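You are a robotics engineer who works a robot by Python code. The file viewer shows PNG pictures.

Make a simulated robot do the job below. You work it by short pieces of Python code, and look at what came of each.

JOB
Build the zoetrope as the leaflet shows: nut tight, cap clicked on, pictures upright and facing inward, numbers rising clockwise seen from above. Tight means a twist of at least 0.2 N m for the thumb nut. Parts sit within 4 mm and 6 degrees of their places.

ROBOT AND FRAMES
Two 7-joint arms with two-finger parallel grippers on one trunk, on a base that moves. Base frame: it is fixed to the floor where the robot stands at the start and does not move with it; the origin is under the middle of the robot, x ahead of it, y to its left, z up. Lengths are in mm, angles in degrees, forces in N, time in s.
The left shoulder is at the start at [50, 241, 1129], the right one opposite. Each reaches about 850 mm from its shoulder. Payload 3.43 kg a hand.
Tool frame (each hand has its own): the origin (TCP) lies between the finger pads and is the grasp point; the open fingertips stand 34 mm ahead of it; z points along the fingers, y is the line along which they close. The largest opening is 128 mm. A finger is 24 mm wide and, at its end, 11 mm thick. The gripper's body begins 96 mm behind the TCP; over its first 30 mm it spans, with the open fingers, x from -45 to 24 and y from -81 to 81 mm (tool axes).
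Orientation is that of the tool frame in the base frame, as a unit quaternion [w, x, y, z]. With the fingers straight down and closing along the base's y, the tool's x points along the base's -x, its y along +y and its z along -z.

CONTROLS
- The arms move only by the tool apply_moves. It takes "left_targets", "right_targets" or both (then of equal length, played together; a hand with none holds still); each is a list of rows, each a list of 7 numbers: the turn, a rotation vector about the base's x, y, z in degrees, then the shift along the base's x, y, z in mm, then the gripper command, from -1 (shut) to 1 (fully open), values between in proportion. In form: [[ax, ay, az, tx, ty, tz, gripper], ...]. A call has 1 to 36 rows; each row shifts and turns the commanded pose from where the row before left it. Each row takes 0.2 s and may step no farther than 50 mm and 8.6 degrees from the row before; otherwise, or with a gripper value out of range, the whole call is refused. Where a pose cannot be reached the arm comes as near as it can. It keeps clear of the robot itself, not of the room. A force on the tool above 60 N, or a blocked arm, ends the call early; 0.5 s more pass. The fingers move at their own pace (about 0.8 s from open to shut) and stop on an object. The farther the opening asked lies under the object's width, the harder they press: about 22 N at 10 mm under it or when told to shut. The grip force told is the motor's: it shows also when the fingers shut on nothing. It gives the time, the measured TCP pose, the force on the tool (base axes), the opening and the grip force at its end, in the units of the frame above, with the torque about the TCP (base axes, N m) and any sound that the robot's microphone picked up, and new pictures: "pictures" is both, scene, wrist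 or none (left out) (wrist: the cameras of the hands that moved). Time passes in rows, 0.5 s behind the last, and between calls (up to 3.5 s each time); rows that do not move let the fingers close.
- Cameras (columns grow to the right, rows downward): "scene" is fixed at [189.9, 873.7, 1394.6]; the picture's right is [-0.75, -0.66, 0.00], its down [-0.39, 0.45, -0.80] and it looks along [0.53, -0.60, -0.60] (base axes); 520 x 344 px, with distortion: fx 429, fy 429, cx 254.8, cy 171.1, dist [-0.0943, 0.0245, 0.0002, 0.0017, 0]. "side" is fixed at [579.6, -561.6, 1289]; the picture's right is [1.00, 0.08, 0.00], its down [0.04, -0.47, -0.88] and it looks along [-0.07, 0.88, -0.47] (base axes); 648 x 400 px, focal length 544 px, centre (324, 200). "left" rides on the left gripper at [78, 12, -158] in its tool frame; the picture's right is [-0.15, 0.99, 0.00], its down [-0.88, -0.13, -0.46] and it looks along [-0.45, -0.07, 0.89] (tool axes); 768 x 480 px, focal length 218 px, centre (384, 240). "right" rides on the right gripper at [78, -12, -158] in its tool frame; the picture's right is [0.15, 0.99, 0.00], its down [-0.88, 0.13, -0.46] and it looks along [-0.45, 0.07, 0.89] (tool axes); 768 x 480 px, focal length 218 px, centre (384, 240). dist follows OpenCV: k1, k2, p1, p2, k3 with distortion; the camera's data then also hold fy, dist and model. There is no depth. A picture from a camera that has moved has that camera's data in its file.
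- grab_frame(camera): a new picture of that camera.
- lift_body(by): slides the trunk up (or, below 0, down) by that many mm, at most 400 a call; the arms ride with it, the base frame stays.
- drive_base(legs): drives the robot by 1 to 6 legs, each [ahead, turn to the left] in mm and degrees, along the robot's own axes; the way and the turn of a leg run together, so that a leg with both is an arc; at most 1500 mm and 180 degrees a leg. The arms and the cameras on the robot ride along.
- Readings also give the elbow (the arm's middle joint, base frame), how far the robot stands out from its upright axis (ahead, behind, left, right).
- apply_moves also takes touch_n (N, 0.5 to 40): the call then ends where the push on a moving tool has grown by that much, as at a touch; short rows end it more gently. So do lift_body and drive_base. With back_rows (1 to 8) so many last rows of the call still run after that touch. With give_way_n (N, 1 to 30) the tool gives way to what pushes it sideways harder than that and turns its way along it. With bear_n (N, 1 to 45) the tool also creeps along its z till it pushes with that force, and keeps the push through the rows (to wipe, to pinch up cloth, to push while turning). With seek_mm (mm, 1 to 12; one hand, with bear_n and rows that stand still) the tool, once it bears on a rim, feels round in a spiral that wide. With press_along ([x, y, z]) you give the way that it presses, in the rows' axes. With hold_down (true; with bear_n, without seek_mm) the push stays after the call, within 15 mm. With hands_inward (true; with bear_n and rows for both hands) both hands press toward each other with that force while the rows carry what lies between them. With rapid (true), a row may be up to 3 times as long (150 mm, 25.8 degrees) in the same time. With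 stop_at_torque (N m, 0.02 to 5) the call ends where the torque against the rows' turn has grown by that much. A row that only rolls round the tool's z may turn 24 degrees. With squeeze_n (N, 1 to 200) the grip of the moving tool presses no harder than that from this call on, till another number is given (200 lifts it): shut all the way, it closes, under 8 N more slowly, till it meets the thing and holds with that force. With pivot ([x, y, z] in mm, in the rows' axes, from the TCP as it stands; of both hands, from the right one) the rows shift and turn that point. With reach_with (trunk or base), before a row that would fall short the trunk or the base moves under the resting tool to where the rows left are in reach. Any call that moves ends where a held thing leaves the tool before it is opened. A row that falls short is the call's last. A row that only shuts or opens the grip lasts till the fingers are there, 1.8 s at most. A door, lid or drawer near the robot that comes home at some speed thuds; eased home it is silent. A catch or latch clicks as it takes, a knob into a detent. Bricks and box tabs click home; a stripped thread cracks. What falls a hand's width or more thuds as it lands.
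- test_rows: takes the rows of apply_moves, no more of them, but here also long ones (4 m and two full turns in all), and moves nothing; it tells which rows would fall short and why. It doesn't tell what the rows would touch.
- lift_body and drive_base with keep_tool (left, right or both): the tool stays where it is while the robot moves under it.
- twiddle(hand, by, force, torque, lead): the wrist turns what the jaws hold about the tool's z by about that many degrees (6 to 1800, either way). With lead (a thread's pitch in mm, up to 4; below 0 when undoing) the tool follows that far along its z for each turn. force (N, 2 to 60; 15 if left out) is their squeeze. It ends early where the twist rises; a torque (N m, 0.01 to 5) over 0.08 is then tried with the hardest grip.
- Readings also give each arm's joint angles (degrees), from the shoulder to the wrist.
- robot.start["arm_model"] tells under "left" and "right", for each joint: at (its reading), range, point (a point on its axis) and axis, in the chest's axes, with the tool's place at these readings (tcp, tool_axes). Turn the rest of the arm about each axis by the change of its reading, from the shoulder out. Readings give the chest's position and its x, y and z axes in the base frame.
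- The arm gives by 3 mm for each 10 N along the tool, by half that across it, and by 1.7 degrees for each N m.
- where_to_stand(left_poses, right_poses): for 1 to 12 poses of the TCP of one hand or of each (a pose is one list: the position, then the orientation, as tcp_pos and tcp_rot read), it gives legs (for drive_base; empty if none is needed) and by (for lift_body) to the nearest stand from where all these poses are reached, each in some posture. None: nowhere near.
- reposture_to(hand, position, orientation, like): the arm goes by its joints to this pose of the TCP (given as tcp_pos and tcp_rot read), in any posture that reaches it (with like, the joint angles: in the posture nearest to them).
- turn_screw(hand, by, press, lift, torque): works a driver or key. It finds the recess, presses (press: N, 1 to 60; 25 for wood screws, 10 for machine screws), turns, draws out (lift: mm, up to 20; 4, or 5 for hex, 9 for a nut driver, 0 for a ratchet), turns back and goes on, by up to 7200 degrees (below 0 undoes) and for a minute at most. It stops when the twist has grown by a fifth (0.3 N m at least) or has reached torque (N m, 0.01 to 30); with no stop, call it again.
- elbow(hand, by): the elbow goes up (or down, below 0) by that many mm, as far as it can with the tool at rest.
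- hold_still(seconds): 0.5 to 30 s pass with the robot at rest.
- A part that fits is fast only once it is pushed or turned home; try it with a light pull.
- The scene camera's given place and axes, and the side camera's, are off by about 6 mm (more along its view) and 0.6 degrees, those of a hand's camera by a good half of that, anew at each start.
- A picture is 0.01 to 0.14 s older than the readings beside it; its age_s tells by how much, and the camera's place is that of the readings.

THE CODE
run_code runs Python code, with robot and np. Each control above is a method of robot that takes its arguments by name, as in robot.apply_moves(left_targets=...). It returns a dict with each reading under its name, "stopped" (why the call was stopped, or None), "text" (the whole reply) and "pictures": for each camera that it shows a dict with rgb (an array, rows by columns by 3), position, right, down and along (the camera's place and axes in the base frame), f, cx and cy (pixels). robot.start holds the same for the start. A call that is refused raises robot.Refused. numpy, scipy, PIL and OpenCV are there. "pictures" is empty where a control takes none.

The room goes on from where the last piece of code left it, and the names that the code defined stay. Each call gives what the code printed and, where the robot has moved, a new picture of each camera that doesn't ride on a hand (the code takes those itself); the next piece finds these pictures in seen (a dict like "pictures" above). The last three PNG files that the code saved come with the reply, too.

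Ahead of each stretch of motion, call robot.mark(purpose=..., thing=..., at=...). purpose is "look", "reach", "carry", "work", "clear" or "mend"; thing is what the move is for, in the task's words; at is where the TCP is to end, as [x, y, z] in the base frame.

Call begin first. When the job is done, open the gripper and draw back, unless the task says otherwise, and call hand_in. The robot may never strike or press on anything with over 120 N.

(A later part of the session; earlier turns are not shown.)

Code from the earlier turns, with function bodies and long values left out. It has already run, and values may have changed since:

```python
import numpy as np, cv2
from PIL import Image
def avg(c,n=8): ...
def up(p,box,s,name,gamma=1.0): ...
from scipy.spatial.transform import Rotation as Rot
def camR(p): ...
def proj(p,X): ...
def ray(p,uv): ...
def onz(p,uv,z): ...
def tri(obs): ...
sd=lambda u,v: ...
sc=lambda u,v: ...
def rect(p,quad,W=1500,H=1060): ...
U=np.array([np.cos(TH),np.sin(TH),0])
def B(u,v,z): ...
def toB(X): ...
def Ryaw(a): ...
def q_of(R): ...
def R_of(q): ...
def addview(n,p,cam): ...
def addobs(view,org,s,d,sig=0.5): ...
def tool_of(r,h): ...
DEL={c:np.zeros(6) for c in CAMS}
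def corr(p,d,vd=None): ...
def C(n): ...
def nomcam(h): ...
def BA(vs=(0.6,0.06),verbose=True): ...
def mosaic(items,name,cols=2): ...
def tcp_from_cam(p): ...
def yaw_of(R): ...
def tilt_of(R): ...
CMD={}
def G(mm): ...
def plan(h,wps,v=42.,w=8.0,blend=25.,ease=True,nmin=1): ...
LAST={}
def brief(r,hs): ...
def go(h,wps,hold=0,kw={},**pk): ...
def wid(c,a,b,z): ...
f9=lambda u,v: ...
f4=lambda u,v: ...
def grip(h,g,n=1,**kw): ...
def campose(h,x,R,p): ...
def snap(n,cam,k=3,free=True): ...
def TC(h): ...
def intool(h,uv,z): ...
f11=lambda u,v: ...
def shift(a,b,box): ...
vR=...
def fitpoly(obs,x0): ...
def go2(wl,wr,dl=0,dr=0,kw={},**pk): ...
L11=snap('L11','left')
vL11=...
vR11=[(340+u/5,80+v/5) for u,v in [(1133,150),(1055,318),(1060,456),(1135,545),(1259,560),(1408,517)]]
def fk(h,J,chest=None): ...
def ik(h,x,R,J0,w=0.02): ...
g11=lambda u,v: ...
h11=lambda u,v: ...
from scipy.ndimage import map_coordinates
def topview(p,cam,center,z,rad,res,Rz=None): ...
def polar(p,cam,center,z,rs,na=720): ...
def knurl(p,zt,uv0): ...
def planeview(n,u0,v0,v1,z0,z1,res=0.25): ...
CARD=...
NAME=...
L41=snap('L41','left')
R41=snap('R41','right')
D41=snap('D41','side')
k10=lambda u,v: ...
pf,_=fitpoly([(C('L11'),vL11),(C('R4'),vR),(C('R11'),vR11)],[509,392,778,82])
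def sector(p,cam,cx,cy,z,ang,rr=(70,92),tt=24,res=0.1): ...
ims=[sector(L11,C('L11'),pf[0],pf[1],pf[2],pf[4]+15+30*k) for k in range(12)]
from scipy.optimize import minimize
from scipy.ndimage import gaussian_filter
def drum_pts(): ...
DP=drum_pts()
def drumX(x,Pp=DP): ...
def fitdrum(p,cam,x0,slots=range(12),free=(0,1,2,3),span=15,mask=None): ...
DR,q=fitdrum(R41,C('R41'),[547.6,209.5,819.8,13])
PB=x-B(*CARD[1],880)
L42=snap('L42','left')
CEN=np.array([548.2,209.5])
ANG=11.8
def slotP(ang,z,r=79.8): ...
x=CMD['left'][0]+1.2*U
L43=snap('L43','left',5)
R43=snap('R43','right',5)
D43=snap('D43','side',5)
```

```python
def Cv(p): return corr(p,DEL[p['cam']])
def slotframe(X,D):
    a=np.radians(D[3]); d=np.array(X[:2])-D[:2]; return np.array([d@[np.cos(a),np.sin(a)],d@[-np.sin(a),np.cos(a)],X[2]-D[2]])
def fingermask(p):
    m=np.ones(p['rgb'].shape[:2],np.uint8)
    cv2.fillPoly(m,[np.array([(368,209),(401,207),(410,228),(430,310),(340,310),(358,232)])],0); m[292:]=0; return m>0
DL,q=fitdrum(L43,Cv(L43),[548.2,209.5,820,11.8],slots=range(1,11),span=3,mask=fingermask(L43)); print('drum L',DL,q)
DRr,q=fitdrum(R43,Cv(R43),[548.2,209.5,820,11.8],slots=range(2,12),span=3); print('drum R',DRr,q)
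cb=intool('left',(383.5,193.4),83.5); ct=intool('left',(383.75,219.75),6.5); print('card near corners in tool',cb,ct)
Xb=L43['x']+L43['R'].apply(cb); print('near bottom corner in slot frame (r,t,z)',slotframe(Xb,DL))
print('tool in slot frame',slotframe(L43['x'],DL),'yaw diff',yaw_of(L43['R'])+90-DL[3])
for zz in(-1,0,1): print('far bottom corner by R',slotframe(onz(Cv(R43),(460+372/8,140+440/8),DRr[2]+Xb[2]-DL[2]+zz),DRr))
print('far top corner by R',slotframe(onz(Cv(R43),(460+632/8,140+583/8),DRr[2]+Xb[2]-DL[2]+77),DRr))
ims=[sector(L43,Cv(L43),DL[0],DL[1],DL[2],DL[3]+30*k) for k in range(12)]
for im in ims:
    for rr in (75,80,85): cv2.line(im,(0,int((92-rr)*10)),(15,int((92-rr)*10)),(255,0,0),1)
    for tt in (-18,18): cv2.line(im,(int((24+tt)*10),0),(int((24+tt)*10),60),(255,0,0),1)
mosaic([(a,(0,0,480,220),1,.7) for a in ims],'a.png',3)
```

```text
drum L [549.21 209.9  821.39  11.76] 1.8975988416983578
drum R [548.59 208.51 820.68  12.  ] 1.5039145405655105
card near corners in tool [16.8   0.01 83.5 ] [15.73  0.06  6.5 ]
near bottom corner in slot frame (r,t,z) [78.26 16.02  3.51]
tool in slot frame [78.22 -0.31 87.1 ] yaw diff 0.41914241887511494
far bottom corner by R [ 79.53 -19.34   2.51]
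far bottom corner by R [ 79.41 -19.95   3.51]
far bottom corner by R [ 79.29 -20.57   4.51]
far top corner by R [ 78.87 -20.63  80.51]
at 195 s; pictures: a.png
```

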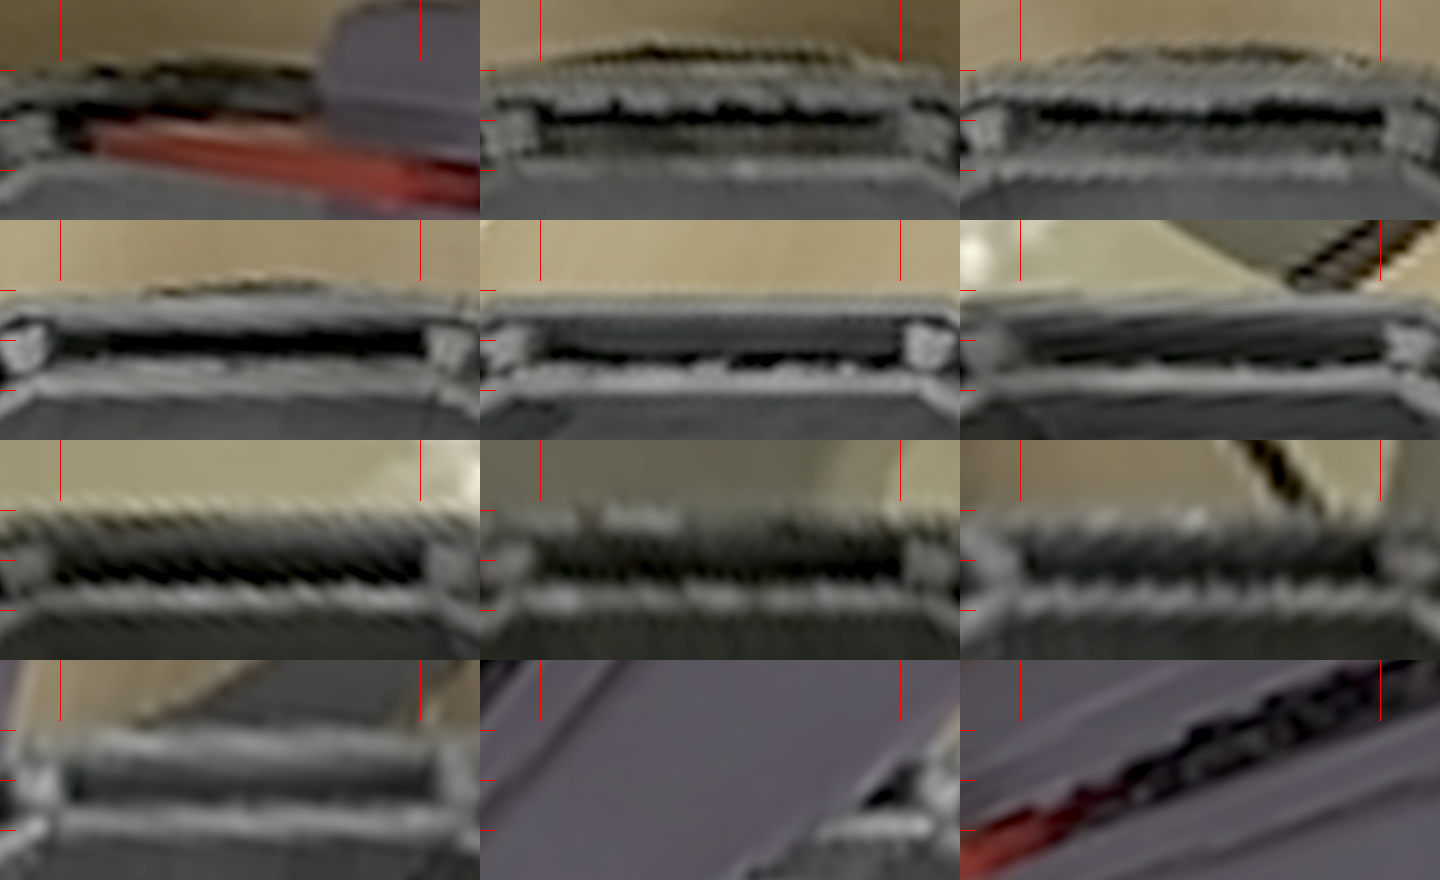

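```python
def rt(ang): a=np.radians(ang); return np.array([np.cos(a),np.sin(a),0]),np.array([-np.sin(a),np.cos(a),0])
er,et=rt(11.8)
x=CMD['left'][0]+1.1*er+1.9*et; SL=x.copy(); Rk=Ryaw(ANG-90-0.3)
r=go('left',[(x+[0,0,-1.5],Rk,None),([x[0],x[1],887],None,None)],v=2.8,ease=False,blend=0.5,kw=dict(touch_n=3))
L44=snap('L44','left',4,free=False); R44=snap('R44','right',4)
mosaic([(L44,(362,165,406,225),14,.7),(R44,(490,170,560,225),14,.7)],'b.png')
print(fitdrum(R44,Cv(R44),DRr,slots=range(2,12),span=3))
```

```text
t 196.5 stopped: stopped in row 7 (left hand): the force on the tool changed by as much as was asked; the commanded pose now lies on the row's line, as far along as the tool got
left tcp [625.7, 228.9, 897.8] B [ 85.56 -14.13 897.8 ] yaw -78.2 tilt [ 0.18 -0.14] F [-0.8, -0.2, 0.0] T [-0.04, 0.1, 0.03] open 1.7 grip 22.5 J [87.9, 19.5, -86.2, 92.3, 88.1, -93.0, -24.8]
  > left joints allow a turn about the tool's z of: [140.0, -200.0]
  > stopped in row 7 (left hand): the force on the tool changed by as much as was asked; the commanded pose now lies on the row's line, as far along as the tool got
L44 cam-cmd [ 0.71 -1.27 -0.57] read-cmd [0. 0. 0.] yaw -78.24 tilt [ 0.11 -0.12]
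R44 cam-cmd [-1.94  1.28  0.44] read-cmd [-0.72  0.66 -2.2 ] yaw 19.02 tilt [ 0.18 -0.31]
(array([548.35, 208.6 , 820.47,  12.48]), np.float64(1.5152613527984948))
at 196 s; pictures: scene, side, b.png
```

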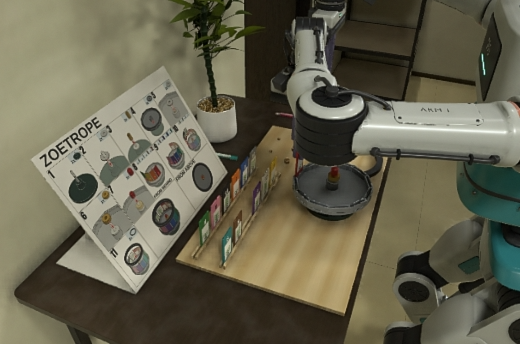

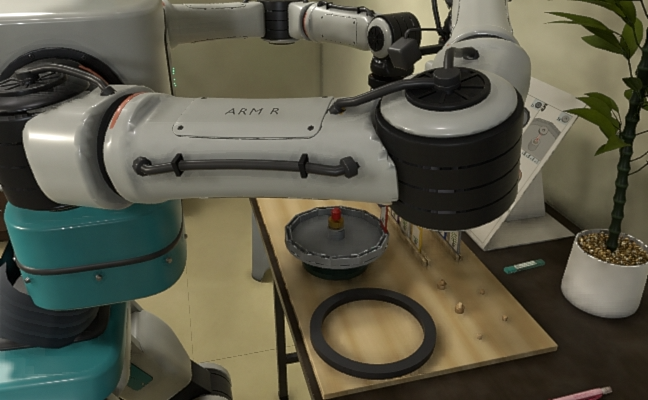

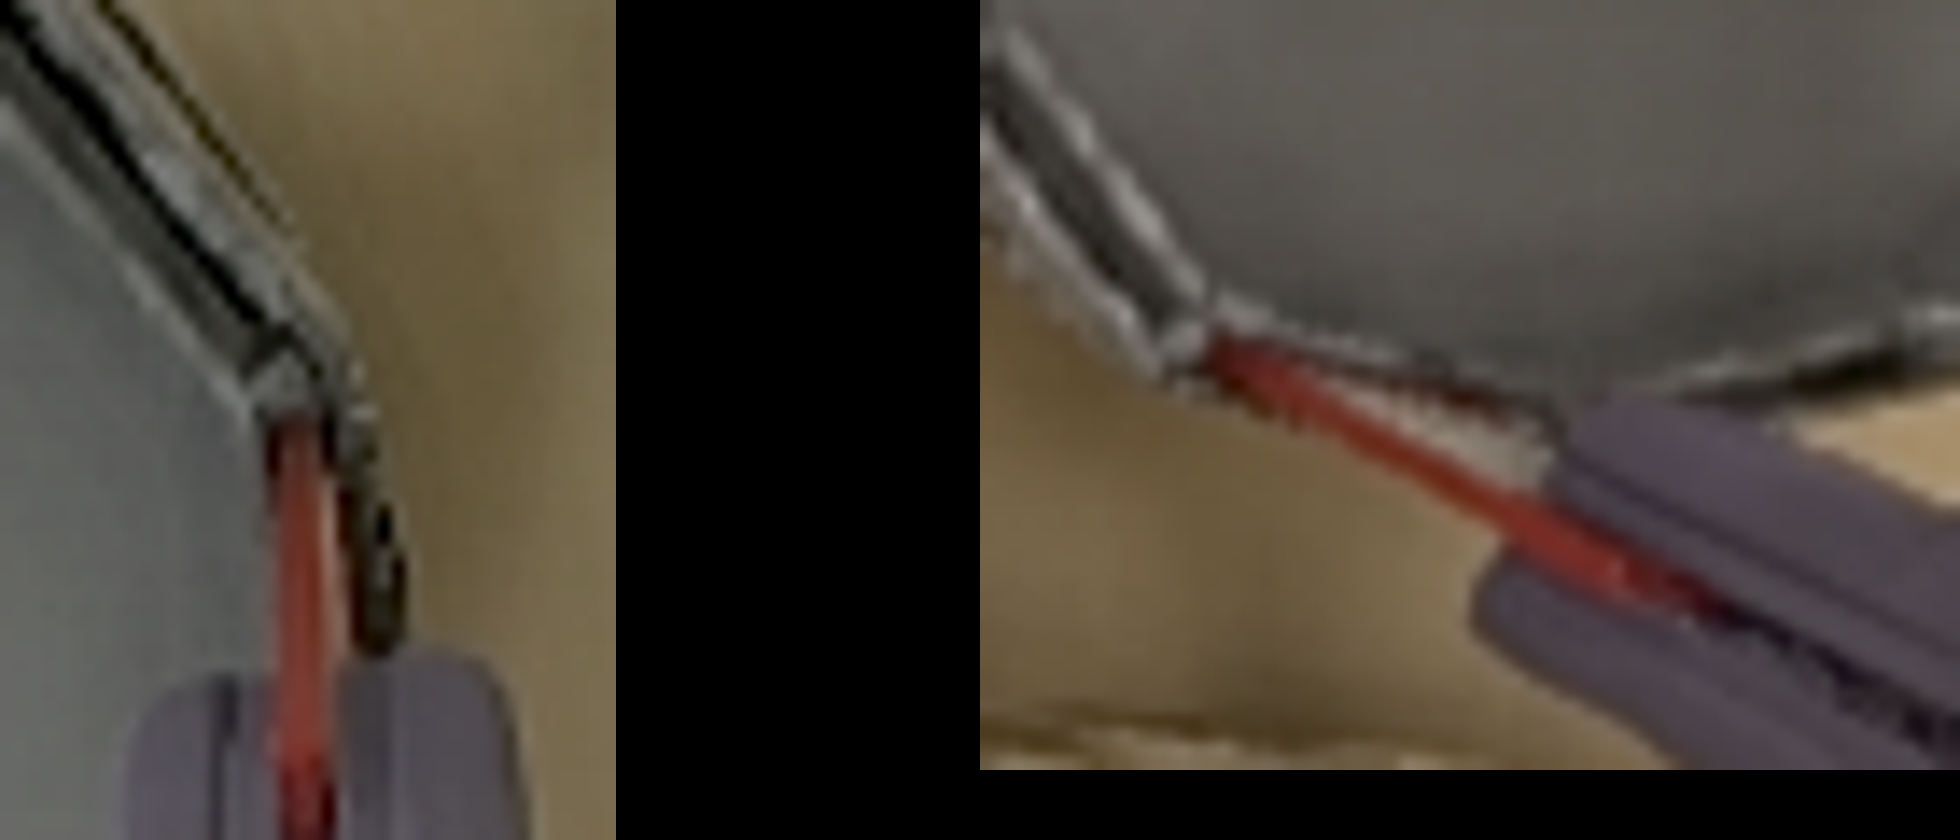

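```python
CMD['left']=[np.array([SL[0],SL[1],897.8]),Rk,-1]
SL=SL-0.3*er
r=go('left',[([SL[0],SL[1],886],None,None)],v=2.0,ease=False,kw=dict(touch_n=9))
L44=snap('L44','left',4,free=False); R44=snap('R44','right',4)
mosaic([(L44,(362,165,406,225),14,.7),(R44,(490,170,560,225),14,.7)],'b.png')
print(fitdrum(R44,Cv(R44),DRr,slots=range(2,12),span=3))
```

```text
t 197.9 stopped: None
left tcp [625.4, 229.7, 888.2] B [ 85.54 -13.27 888.2 ] yaw -78.2 tilt [ 0.03 -0.32] F [-3.1, -0.9, 4.6] T [-0.09, 0.24, 0.03] open 1.7 grip 22.1 J [86.9, 19.4, -86.7, 92.1, 87.3, -92.3, -25.1]
  > left joints allow a turn about the tool's z of: [140.0, -200.0]
L44 cam-cmd [-2.14  0.25  3.49] read-cmd [-1.31  1.86  2.2 ] yaw -78.31 tilt [-0.01 -0.23]
R44 cam-cmd [-2.64  2.38  0.24] read-cmd [-1.12  0.56 -1.9 ] yaw 19.03 tilt [ 0.14 -0.24]
(array([548.86, 207.82, 823.86,  12.1 ]), np.float64(1.319957529965697))
at 198 s; pictures: scene, side, b.png
```

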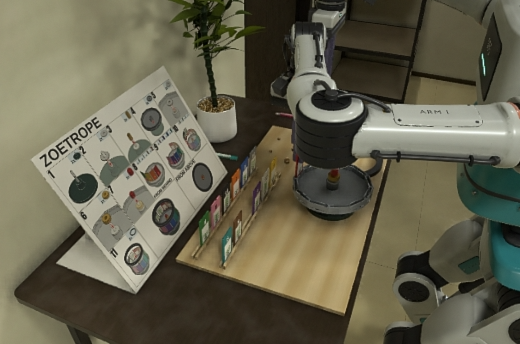

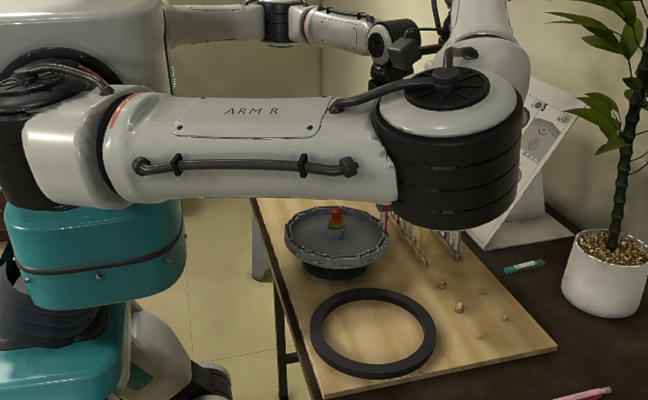

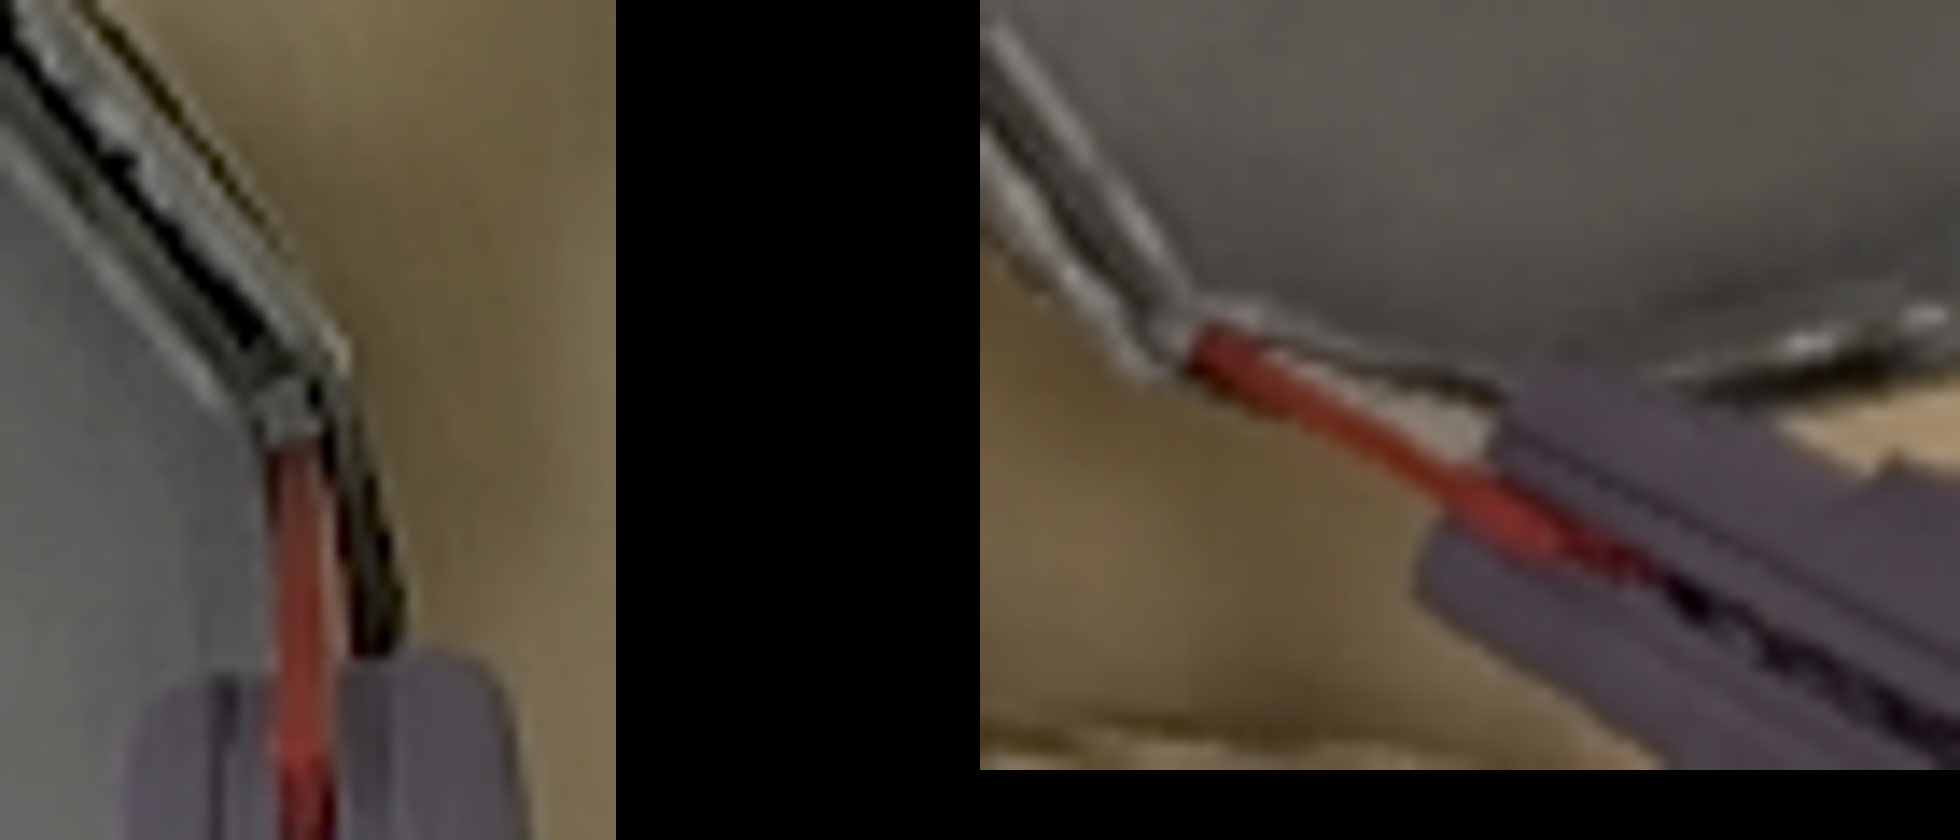

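```python
def drumX(x,Pp=DP):
    a=np.radians(x[3]+30*Pp[:,0]); dx=Pp[:,1]*np.cos(a)-Pp[:,2]*np.sin(a); dy=Pp[:,1]*np.sin(a)+Pp[:,2]*np.cos(a)
    tz=0 if len(x)<6 else -np.radians(x[4])*dx-np.radians(x[5])*dy
    return np.c_[x[0]+dx,x[1]+dy,x[2]+tz+0*dx]
D44=snap('D44','side',4); S44=snap('S44','scene',4)
for nm,p,sl,m in(('R43',R43,range(2,12),None),('R44',R44,range(2,12),None),('L43',L43,range(1,11),fingermask(L43)),('L44',L44,range(1,11),fingermask(L44)),('D43',D43,range(1,12),None),('D44',D44,range(1,12),None)):
    print(nm,fitdrum(p,Cv(p),[548.5,209,820.7,12.2,0.5,0],slots=sl,free=(0,1,2,3,4,5) if nm[0]!='D' else (0,2,3,4,5),span=0,mask=m))
mosaic([(D43,(275,195,405,290),6,.7),(D44,(275,195,405,290),6,.7)],'a.png')
```

```text
R43 (array([548.47, 208.53, 820.62,  11.91,  -0.46,  -0.24]), np.float64(1.5132961448942122))
R44 (array([548.53, 208.68, 821.77,  12.24,   1.92,   0.13]), np.float64(1.4527139904360609))
L43 (array([548.82, 209.81, 820.05,  11.93,   0.43,   0.83]), np.float64(1.9141949139945453))
L44 (array([547.68, 210.4 , 820.88,  12.  ,   2.84,   0.54]), np.float64(1.846058388614978))
D43 (array([547.98, 209.  , 820.61,  11.74,  -0.03,  -0.13]), np.float64(0.668689152441415))
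D44 (array([547.95, 209.  , 820.93,  12.43,   2.41,   0.29]), np.float64(0.6060285437669216))
at 198 s; pictures: a.png
```

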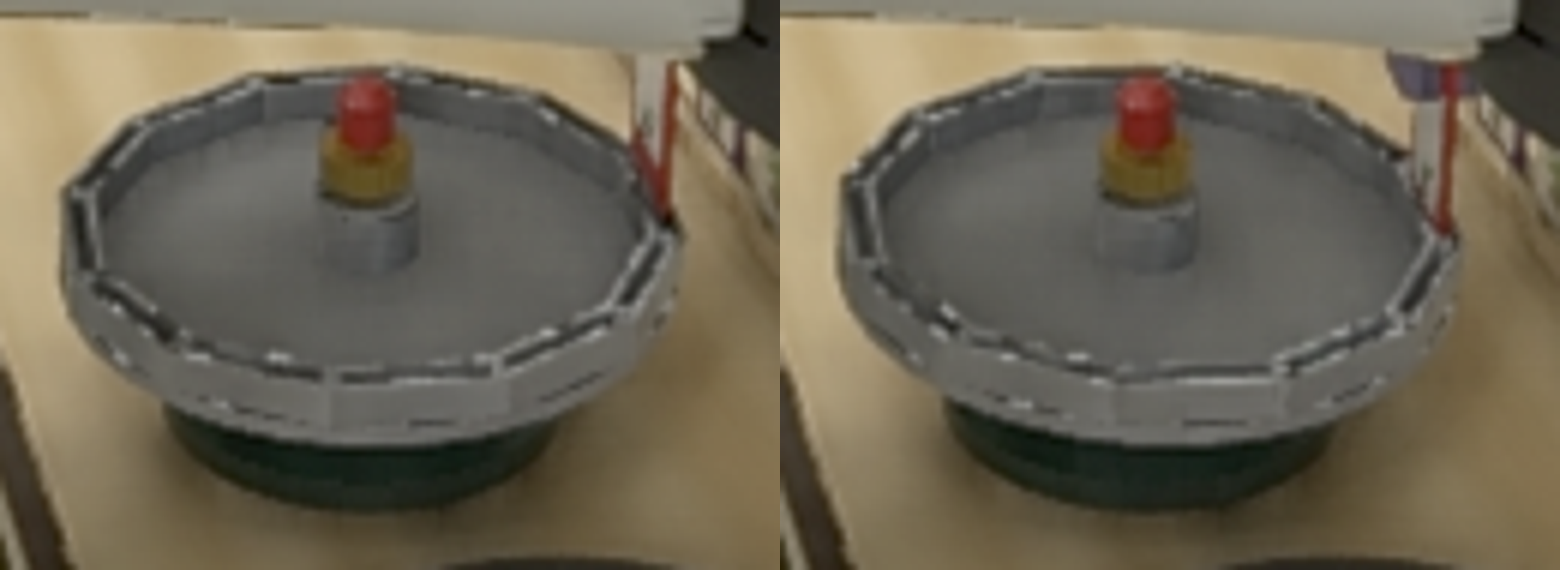

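```python
SL=SL-0.8*er
r=go('left',[([SL[0],SL[1],891.3],None,None)],v=3,ease=False,hold=2)
L45=snap('L45','left',4,free=False); R45=snap('R45','right',4); D45=snap('D45','side',4)
for nm,p,sl,m in(('R45',R45,range(2,12),None),('L45',L45,range(1,11),fingermask(L45)),('D45',D45,range(1,12),None)):
    D_=fitdrum(p,Cv(p),[548.5,209,820.7,12.2,0.5,0],slots=sl,free=(0,1,2,3,4,5) if nm[0]!='D' else (0,2,3,4,5),span=0,mask=m); print(nm,D_)
DL,q=fitdrum(L45,Cv(L45),[548.2,209.5,820,11.8],slots=range(1,11),span=3,mask=fingermask(L45)); print('drum L',DL,q)
print('near bottom corner',slotframe(L45['x']+L45['R'].apply(cb),DL),'tool',slotframe(L45['x'],DL))
mosaic([(L45,(362,165,406,225),14,.7),(R45,(490,170,560,225),14,.7)],'b.png')
```

```text
t 198.8 stopped: None
left tcp [625.7, 229.2, 890.4] B [ 85.66 -13.84 890.4 ] yaw -78.2 tilt [ 0.18 -0.14] F [-1.6, 0.9, 0.4] T [-0.05, 0.04, 0.05] open 1.7 grip 22.2 J [87.2, 19.5, -86.4, 92.4, 87.4, -92.5, -24.8]
  > left joints allow a turn about the tool's z of: [140.0, -200.0]
L45 cam-cmd [-0.67 -1.56 -0.81] read-cmd [-0.23  1.52 -0.9 ] yaw -78.24 tilt [ 0.16 -0.14]
R45 cam-cmd [-1.2   2.7  -1.97] read-cmd [-0.62  0.66 -2.2 ] yaw 18.98 tilt [ 0.11 -0.26]
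R45 (array([548.39, 209.54, 819.56,  12.58,   0.3 ,  -0.69]), np.float64(1.4781757115823224))
L45 (array([548.47, 209.01, 820.09,  12.39,   0.62,  -0.15]), np.float64(1.7566230992796585))
D45 (array([548.1 , 209.  , 820.75,  12.6 ,   0.41,  -0.37]), np.float64(0.6379574196120511))
drum L [548.36 209.08 820.36  12.45] 1.7399011064619028
near bottom corner [ 79.71  18.08 -13.46] tool [79.31  1.53 70.09]
at 199 s; pictures: scene, side, b.png
```

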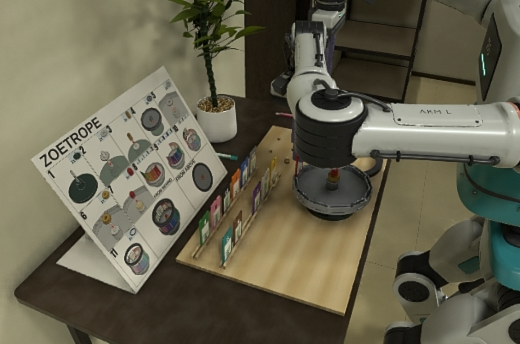

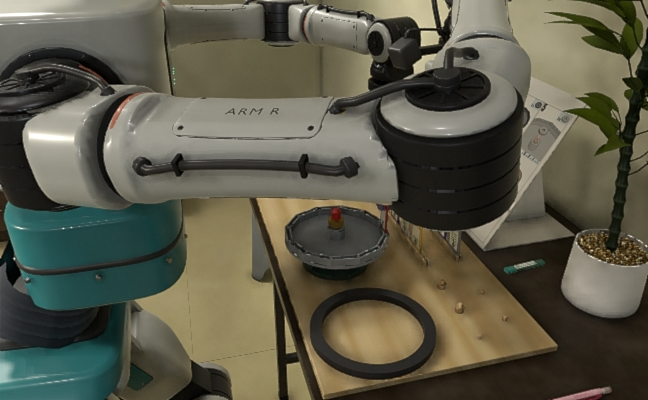

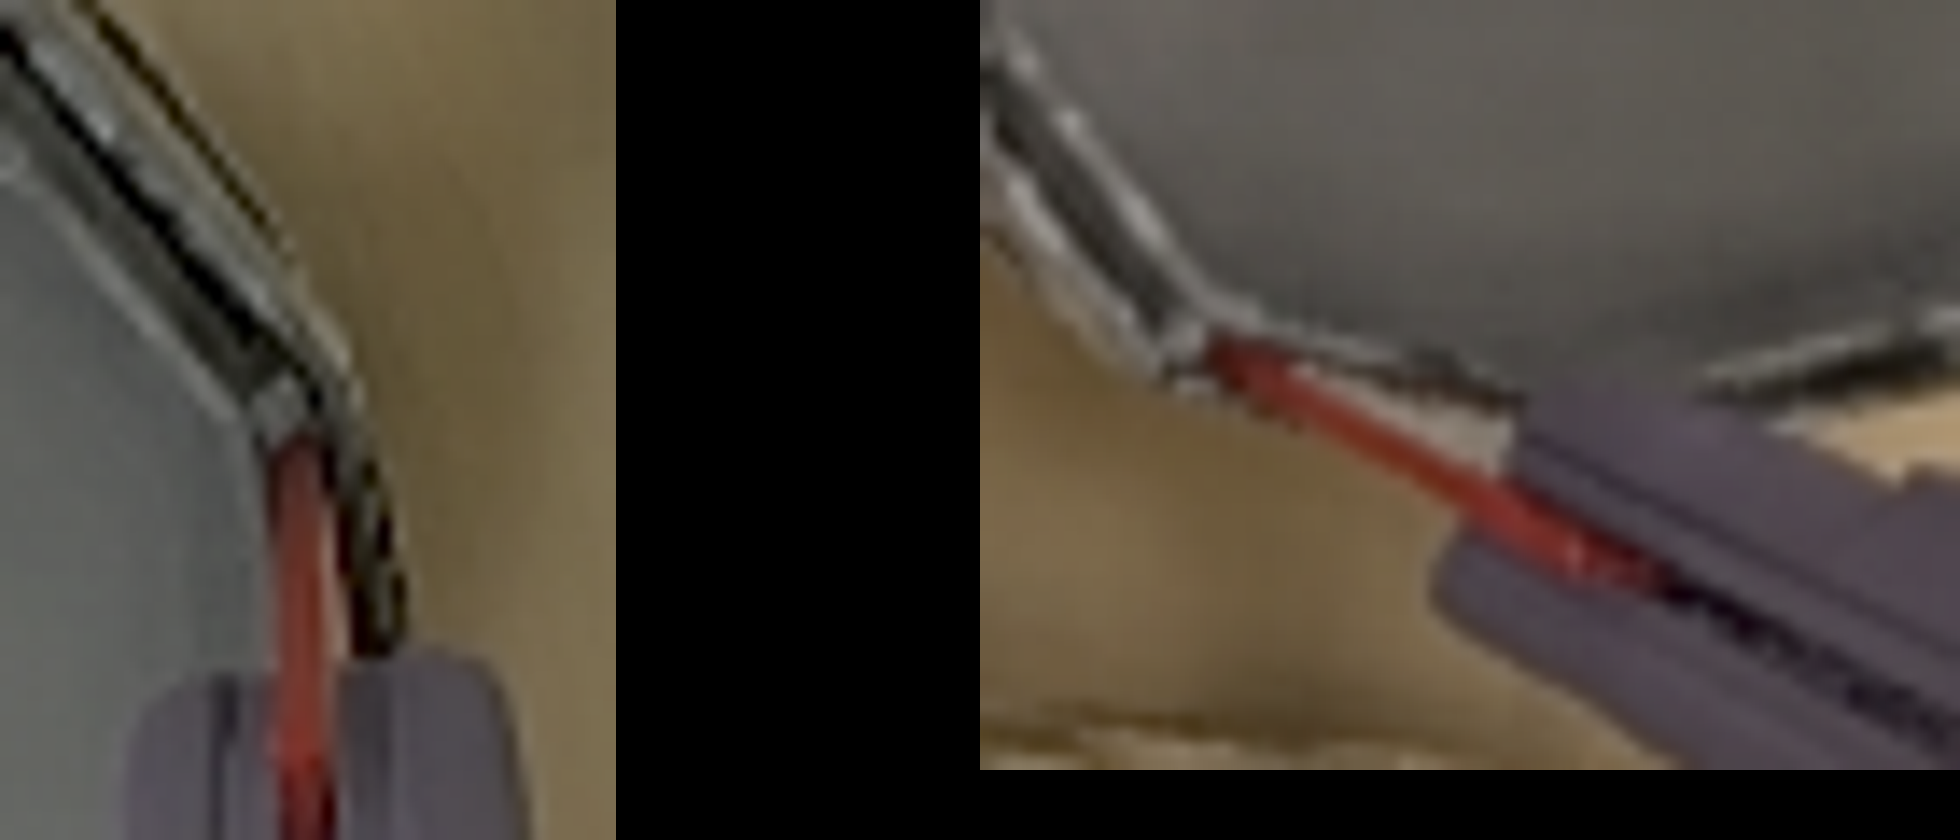

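```python
CEN=np.array([548.4,209.2]); A0=19.0
def sweep(by,dr=0.,dz=0.,step=5.0):
    x0,R0_,g=CMD['left']; n=max(int(np.ceil(abs(by)/step))+1,4); wt=np.ones(n); wt[0]=.5; wt[-2]=.7; wt[-1]=.3; s=np.cumsum(wt)/wt.sum()
    c=np.r_[CEN,0]; d=(x0-c)*[1,1,0]; rows=[]; px=x0; ps=0
    for si in s:
        Rz=Rot.from_euler('z',by*si,degrees=True); X=c+Rz.apply(d*(1+dr*min(1,si*3)/np.linalg.norm(d)))+[0,0,x0[2]+dz*min(1,si*3)]
        rows.append([0,0,float(by*(si-ps)),*map(float,X-px),g]); px=X; ps=si
    r=robot.apply_moves(left_targets=rows); LAST['r']=r; CMD['left']=[px,Rot.from_euler('z',by,degrees=True)*R0_,g]; brief(r,['left']); return r
def short(r,h='left'):
    print('  t',r['time'],r['stopped'],'tcp',r[h+'_tcp_pos'],'F',r[h+'_wrist_force'],'T',r[h+'_wrist_torque'],'open',r[h+'_opening'],[l for l in r['text'].split('\n') if 'heard' in l])
brief_full=brief
def brief(r,hs):
    for h in hs: short(r,h)
ZP=843.
def release(n):
    x=CMD['left'][0]
    robot.mark(purpose="clear",thing=f"picture card {n} ({NAME[n]})",at=[x[0],x[1],930])
    return grip('left',G(14))
def fetch(n):
    x=CMD['left'][0]; u,v=CARD[n]; p=B(u-0.3,v,ZP)
    robot.mark(purpose="reach",thing=f"picture card {n} ({NAME[n]})",at=list(p))
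    r=go('left',[([x[0],x[1],942],None,None),(p*[1,1,0]+[0,0,935],Ryaw(-71.2),None),(p+[0,0,40],None,None),(p,None,None)],v=36,blend=18)
    if r['stopped']: return r
    return grip('left',-1)
def carry(n,ang,ztop=940):
    x=CMD['left'][0]
    robot.mark(purpose="carry",thing=f"picture card {n} ({NAME[n]})",at=list(slotP(ang,891)))
    return go('left',[([x[0],x[1],ztop],None,None),(slotP(ang,max(926,ztop-14),108),Ryaw(ang-90.3),None),(slotP(ang,917,79.6),None,None),(slotP(ang,908.5,79.6),None,None)],v=34,blend=18,hold=1)
robot.mark(purpose="work",thing="drum (turn the next slot round by card 1)",at=list(slotP(49,891)))
r=sweep(A0+30-12.45,dr=-0.5)
r=release(1)
r=fetch(2)
L46=snap('L46','left',3,free=False); R46=snap('R46','right',4)
DRr,q=fitdrum(R46,Cv(R46),[548.4,209,820.5,19],slots=range(2,12),span=8); print(DRr,q)
up(L46,(350,170,430,270),8,'a.png',0.7); up(R46,(440,40,660,260),6,'b.png',0.7)
```

```text
t 201.1 None tcp [599.1, 272.8, 889.8] F [-0.5, -0.5, 1.0] T [-0.06, 0.0, 0.0] open 1.7 []
  t 201.9 None tcp [599.1, 272.5, 890.0] F [0.1, -0.2, 0.6] T [-0.03, -0.01, 0.03] open 14.0 []
  t 204.3 None tcp [716.1, 337.9, 842.3] F [-0.3, -0.4, 0.5] T [0.04, 0.02, -0.02] open 14.0 []
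  t 204.9 None tcp [717.4, 339.4, 843.3] F [1.8, 1.1, 0.6] T [0.04, -0.14, 0.02] open 2.1 []
L46 cam-cmd [1.41 0.02 1.18] read-cmd [1.23 1.48 0.3 ] yaw -71.01 tilt [0.27 0.05]
R46 cam-cmd [-1.05  2.79 -2.2 ] read-cmd [-0.42  0.76 -2.4 ] yaw 18.99 tilt [ 0.04 -0.27]
[547.97 208.72 820.88  19.31] 1.4797504789690266
at 205 s; pictures: scene, side, a.png, b.png
```

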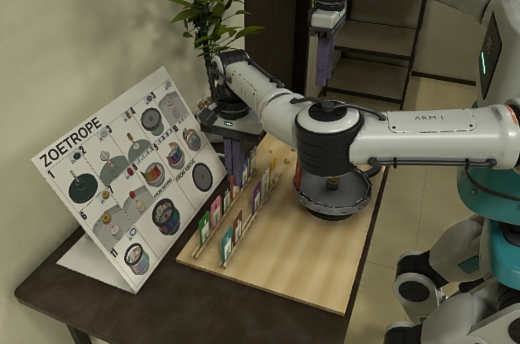

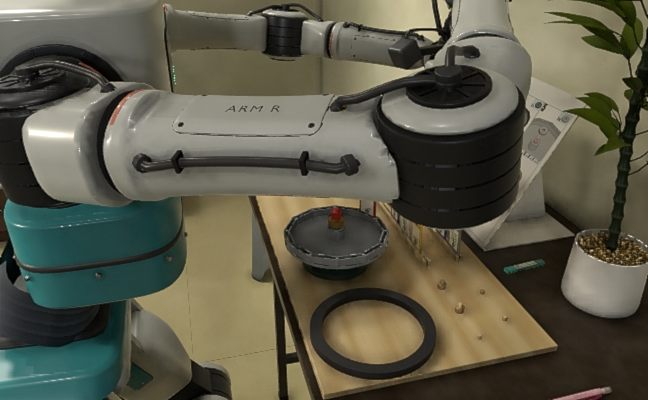

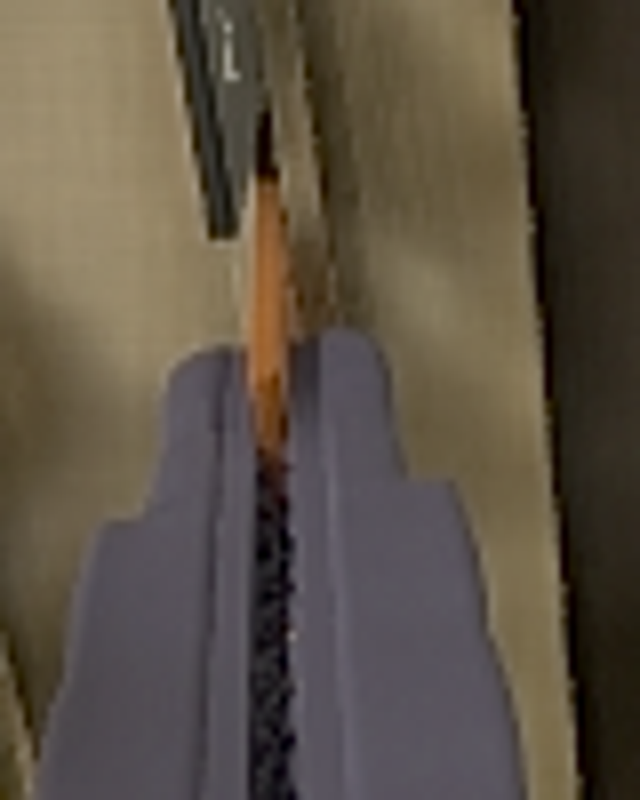

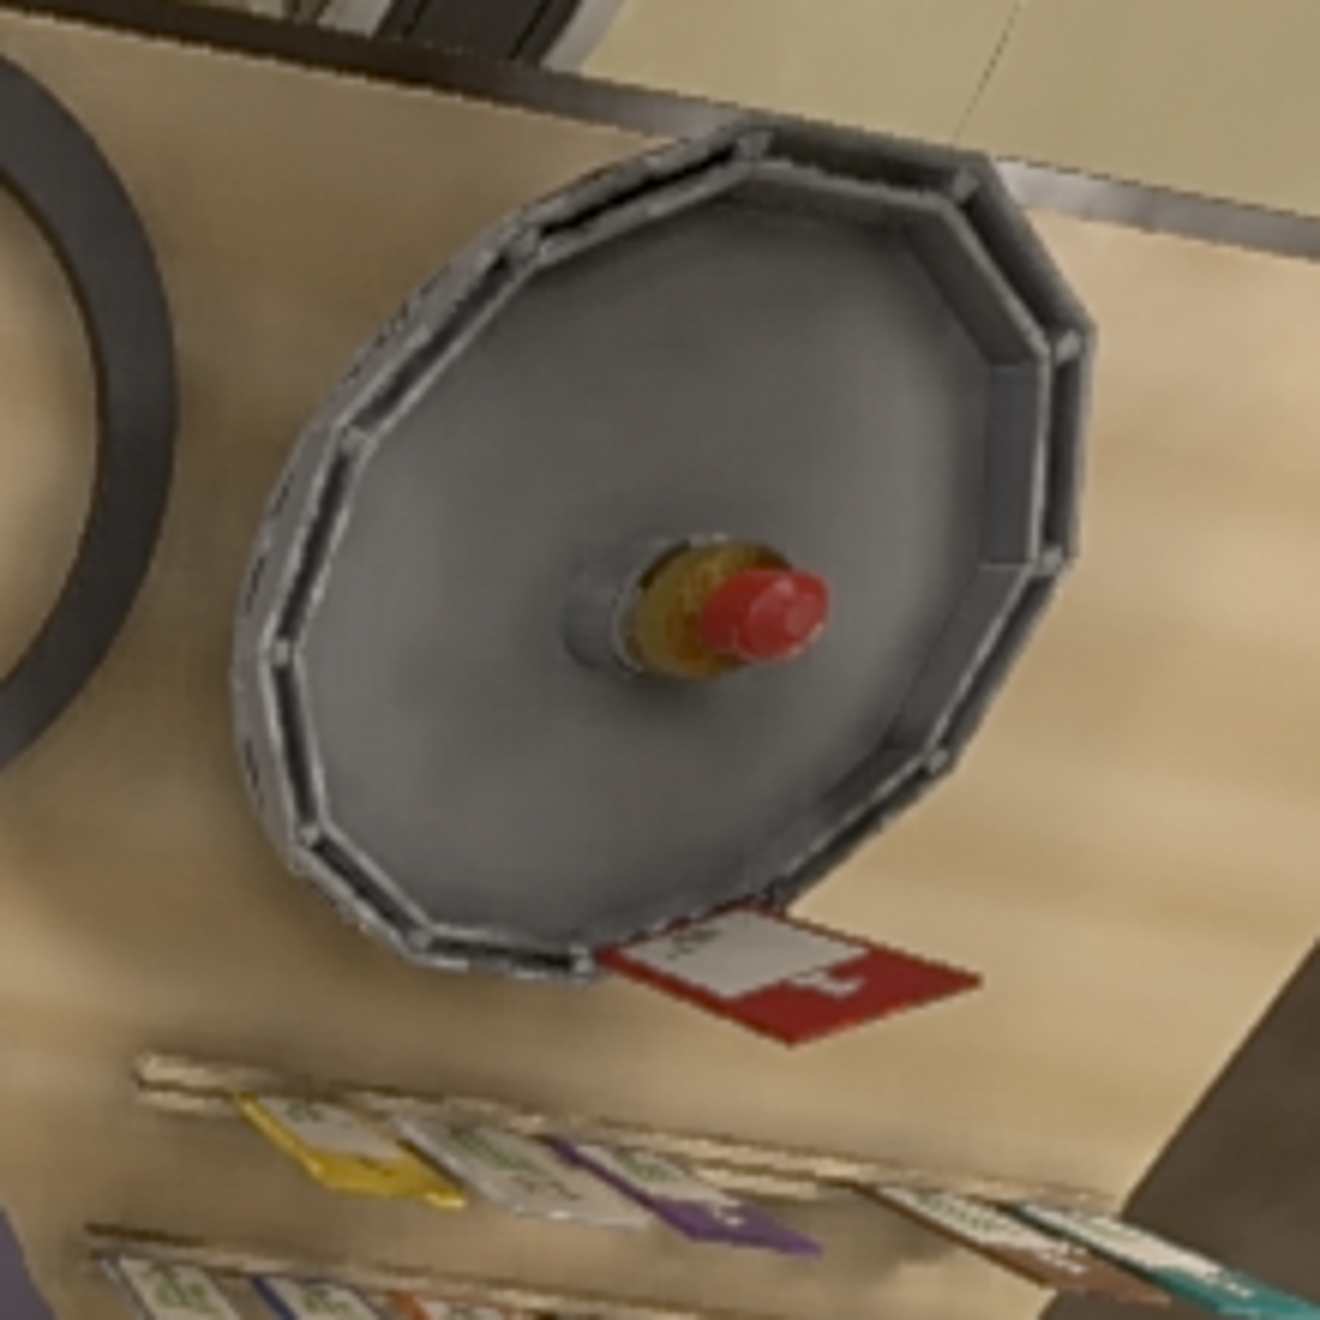

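```python
CMD['left'][0]=CMD['left'][0]
r=carry(2,19.2)
def cardmask(p,cam,D,ks):
    m=np.ones(p['rgb'].shape[:2],np.uint8)
    for k in ks:
        er,et=rt(D[3]+30*k); c=np.r_[D[:2],0]
        X=[c+rr*er+tt*et+[0,0,zz] for rr in(76,84) for tt in(-20,20) for zz in(D[2],D[2]+66)]
        cv2.fillConvexPoly(m,cv2.convexHull(proj(cam,X).astype(np.int32)),0)
    return m>0
def look(n,ang):
    global Lp,Rp,DL,DRr
    Lp=snap('Lc%d'%n,'left',5); Rp=snap('Rc%d'%n,'right',4)
    D0_=[CEN[0],CEN[1],820.5,ang]
    DL,q=fitdrum(Lp,Cv(Lp),D0_,slots=range(1,11),span=3,mask=fingermask(Lp)&cardmask(Lp,Cv(Lp),D0_,range(1,n))); print('drum L',DL,round(q,2))
    DRr,q=fitdrum(Rp,Cv(Rp),D0_,slots=range(1,12),span=3,mask=cardmask(Rp,Cv(Rp),D0_,range(0,n))); print('drum R',DRr,round(q,2))
    # card's near edge, rectified: rows = tool x at the card's bottom
    xs=np.arange(26,8,-0.05); ys=np.arange(-8,8,0.05); YY,XX=np.meshgrid(ys,xs)
    uv=proj(TC('left'),np.c_[XX.ravel(),YY.ravel(),np.full(XX.size,83.5)])-.5
    a=cv2.remap(Lp['rgb'],uv[:,0].reshape(XX.shape).astype(np.float32),uv[:,1].reshape(XX.shape).astype(np.float32),cv2.INTER_CUBIC)
    a=cv2.resize((255*(a/255.)**.6).astype(np.uint8),None,fx=2,fy=2,interpolation=cv2.INTER_CUBIC)
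    for xx in range(10,26,1): cv2.line(a,(0,int((26-xx)*40)),(20 if xx%2 else 40,int((26-xx)*40)),(255,255,0),1); 
    for xx in range(10,26,2): cv2.putText(a,str(xx),(44,int((26-xx)*40)+5),0,.6,(255,255,0),1)
    cv2.line(a,(320,0),(320,40),(255,255,0),1)
    b=np.array(Image.fromarray((255*(Rp['rgb']/255.)**.7).astype(np.uint8)).crop((490,165,570,237)).resize((800,720),Image.BICUBIC))
    Image.fromarray(np.hstack([a,b])).save('b.png')
    xs=np.arange(21,12,-0.25); uv=proj(TC('left'),np.c_[xs,-0.1+0*xs,83.5+0*xs])-.5
    prof=np.stack([map_coordinates(np.sqrt(Lp['rgb'][...,k].astype(float)),[uv[:,1],uv[:,0]],order=3) for k in range(3)],-1)
    gq=np.linalg.norm(np.gradient(prof,axis=0),axis=1); w=(xs<19.3); xe=xs[w][np.argmax(gq[w])]
    print('edge x',xe,'near corner (r,t,z)',slotframe(Lp['x']+Lp['R'].apply([xe,0,83.5]),DL),'yaw diff %.2f'%(yaw_of(Lp['R'])+90-DL[3]))
    return xe
xe=look(2,19.2)
```

```text
t 207.2 None tcp [623.9, 235.8, 906.3] F [-0.7, -1.0, 0.2] T [0.0, 0.02, 0.02] open 2.1 []
Lc2 cam-cmd [-0.56  0.12 -0.08] read-cmd [ 0.33  0.42 -2.2 ] yaw -71.03 tilt [ 0.1  -0.07]
Rc2 cam-cmd [-1.34  2.8  -2.09] read-cmd [-0.72  0.76 -2.3 ] yaw 18.99 tilt [ 0.1  -0.26]
drum L [548.87 209.52 821.01  19.04] 1.83
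drum R [548.32 208.68 820.81  19.18] 1.47
edge x 19.25 near corner (r,t,z) [79.17 19.32  3.38] yaw diff -0.08
at 207 s; pictures: scene, side, b.png
```

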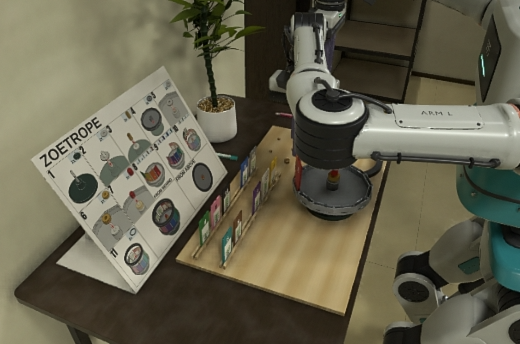

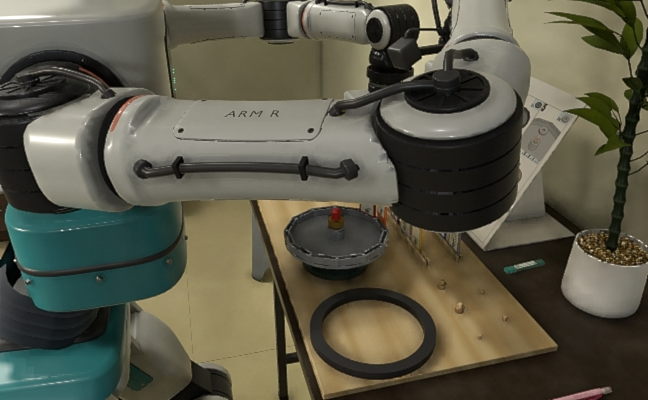

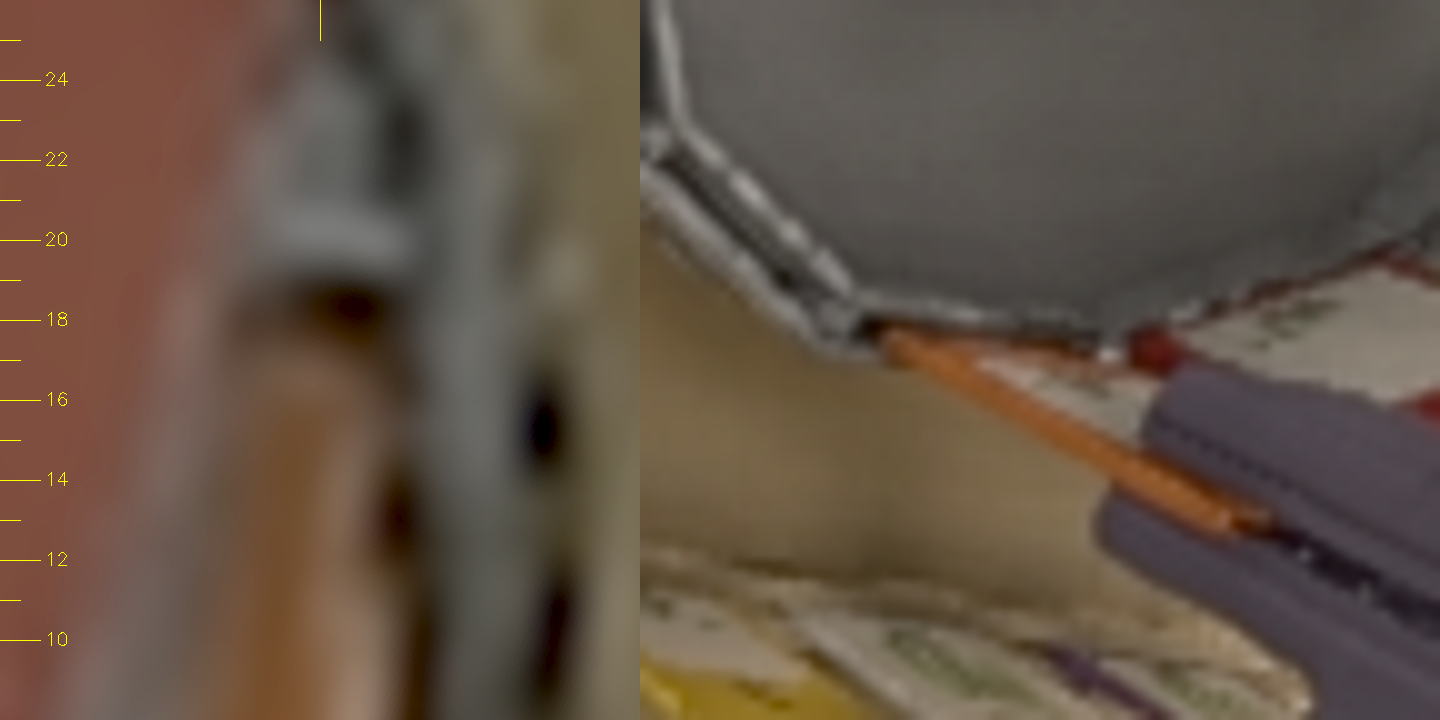

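```python
def insert(n,xe,zt=890.8,touch=5,r0=79.1,t0=17.65):
    global SL
    c=slotframe(Lp['x']+Lp['R'].apply([xe,0,83.5]),DL); er,et=rt(DL[3]); d=(r0-c[0])*er+(t0-c[1])*et; print('corr r,t',r0-c[0],t0-c[1])
    x=CMD['left'][0]+d; SL=x.copy(); dy=DL[3]-90-yaw_of(Lp['R']); Rk=Rot.from_euler('z',dy,degrees=True)*CMD['left'][1]
    r=go('left',[(x+[0,0,-1.2],Rk,None),([x[0],x[1],zt],None,None)],v=3.0,ease=False,blend=0.3,kw=dict(touch_n=touch))
    if r['stopped']: CMD['left']=[np.array([x[0],x[1],r['left_tcp_pos'][2]+0.5]),Rk,-1]
    return r
def seated(n,show=True):
    global DL2
    Lq=snap('Ls%d'%n,'left',4,free=False); Rq=snap('Rs%d'%n,'right',3); Dq=snap('Ds%d'%n,'side',3)
    DL2,q=fitdrum(Lq,Cv(Lq),DL,slots=range(1,11),span=2,mask=fingermask(Lq)&cardmask(Lq,Cv(Lq),DL,range(1,n))); print('drum L',DL2,round(q,2),'corner',slotframe(Lq['x']+Lq['R'].apply([17.6,0,83.5]),DL2))
    D_,q=fitdrum(Dq,Cv(Dq),[548,209.2,820.7,DL2[3],0.3,0],slots=range(1,12),free=(0,2,3,4),span=0,mask=cardmask(Dq,Cv(Dq),DL,range(0,n))); print('drum side',D_,round(q,2))
    if show: mosaic([(Lq,(362,165,406,225),12,.7),(Rq,(490,170,560,230),12,.7)],'b.png')
r=insert(2,17.6); seated(2)
```

```text
corr r,t -0.06426999578231118 -0.02110985085383632
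  t 208.7 None tcp [624.1, 236.5, 890.8] F [0.3, -0.2, 0.0] T [-0.02, 0.03, 0.01] open 2.1 []
Ls2 cam-cmd [-2.3  -0.25 -0.11] read-cmd [0.58 1.16 0.  ] yaw -71.05 tilt [ 0.05 -0.07]
Rs2 cam-cmd [-1.22  2.69 -2.08] read-cmd [-0.62  0.66 -2.3 ] yaw 18.98 tilt [ 0.1  -0.26]
drum L [547.65 209.9  821.22  19.09] 1.8 corner [ 79.44  17.42 -14.  ]
drum side [547.86 209.2  820.47  19.17   0.49   0.  ] 0.67
at 209 s; pictures: scene, side, b.png
```

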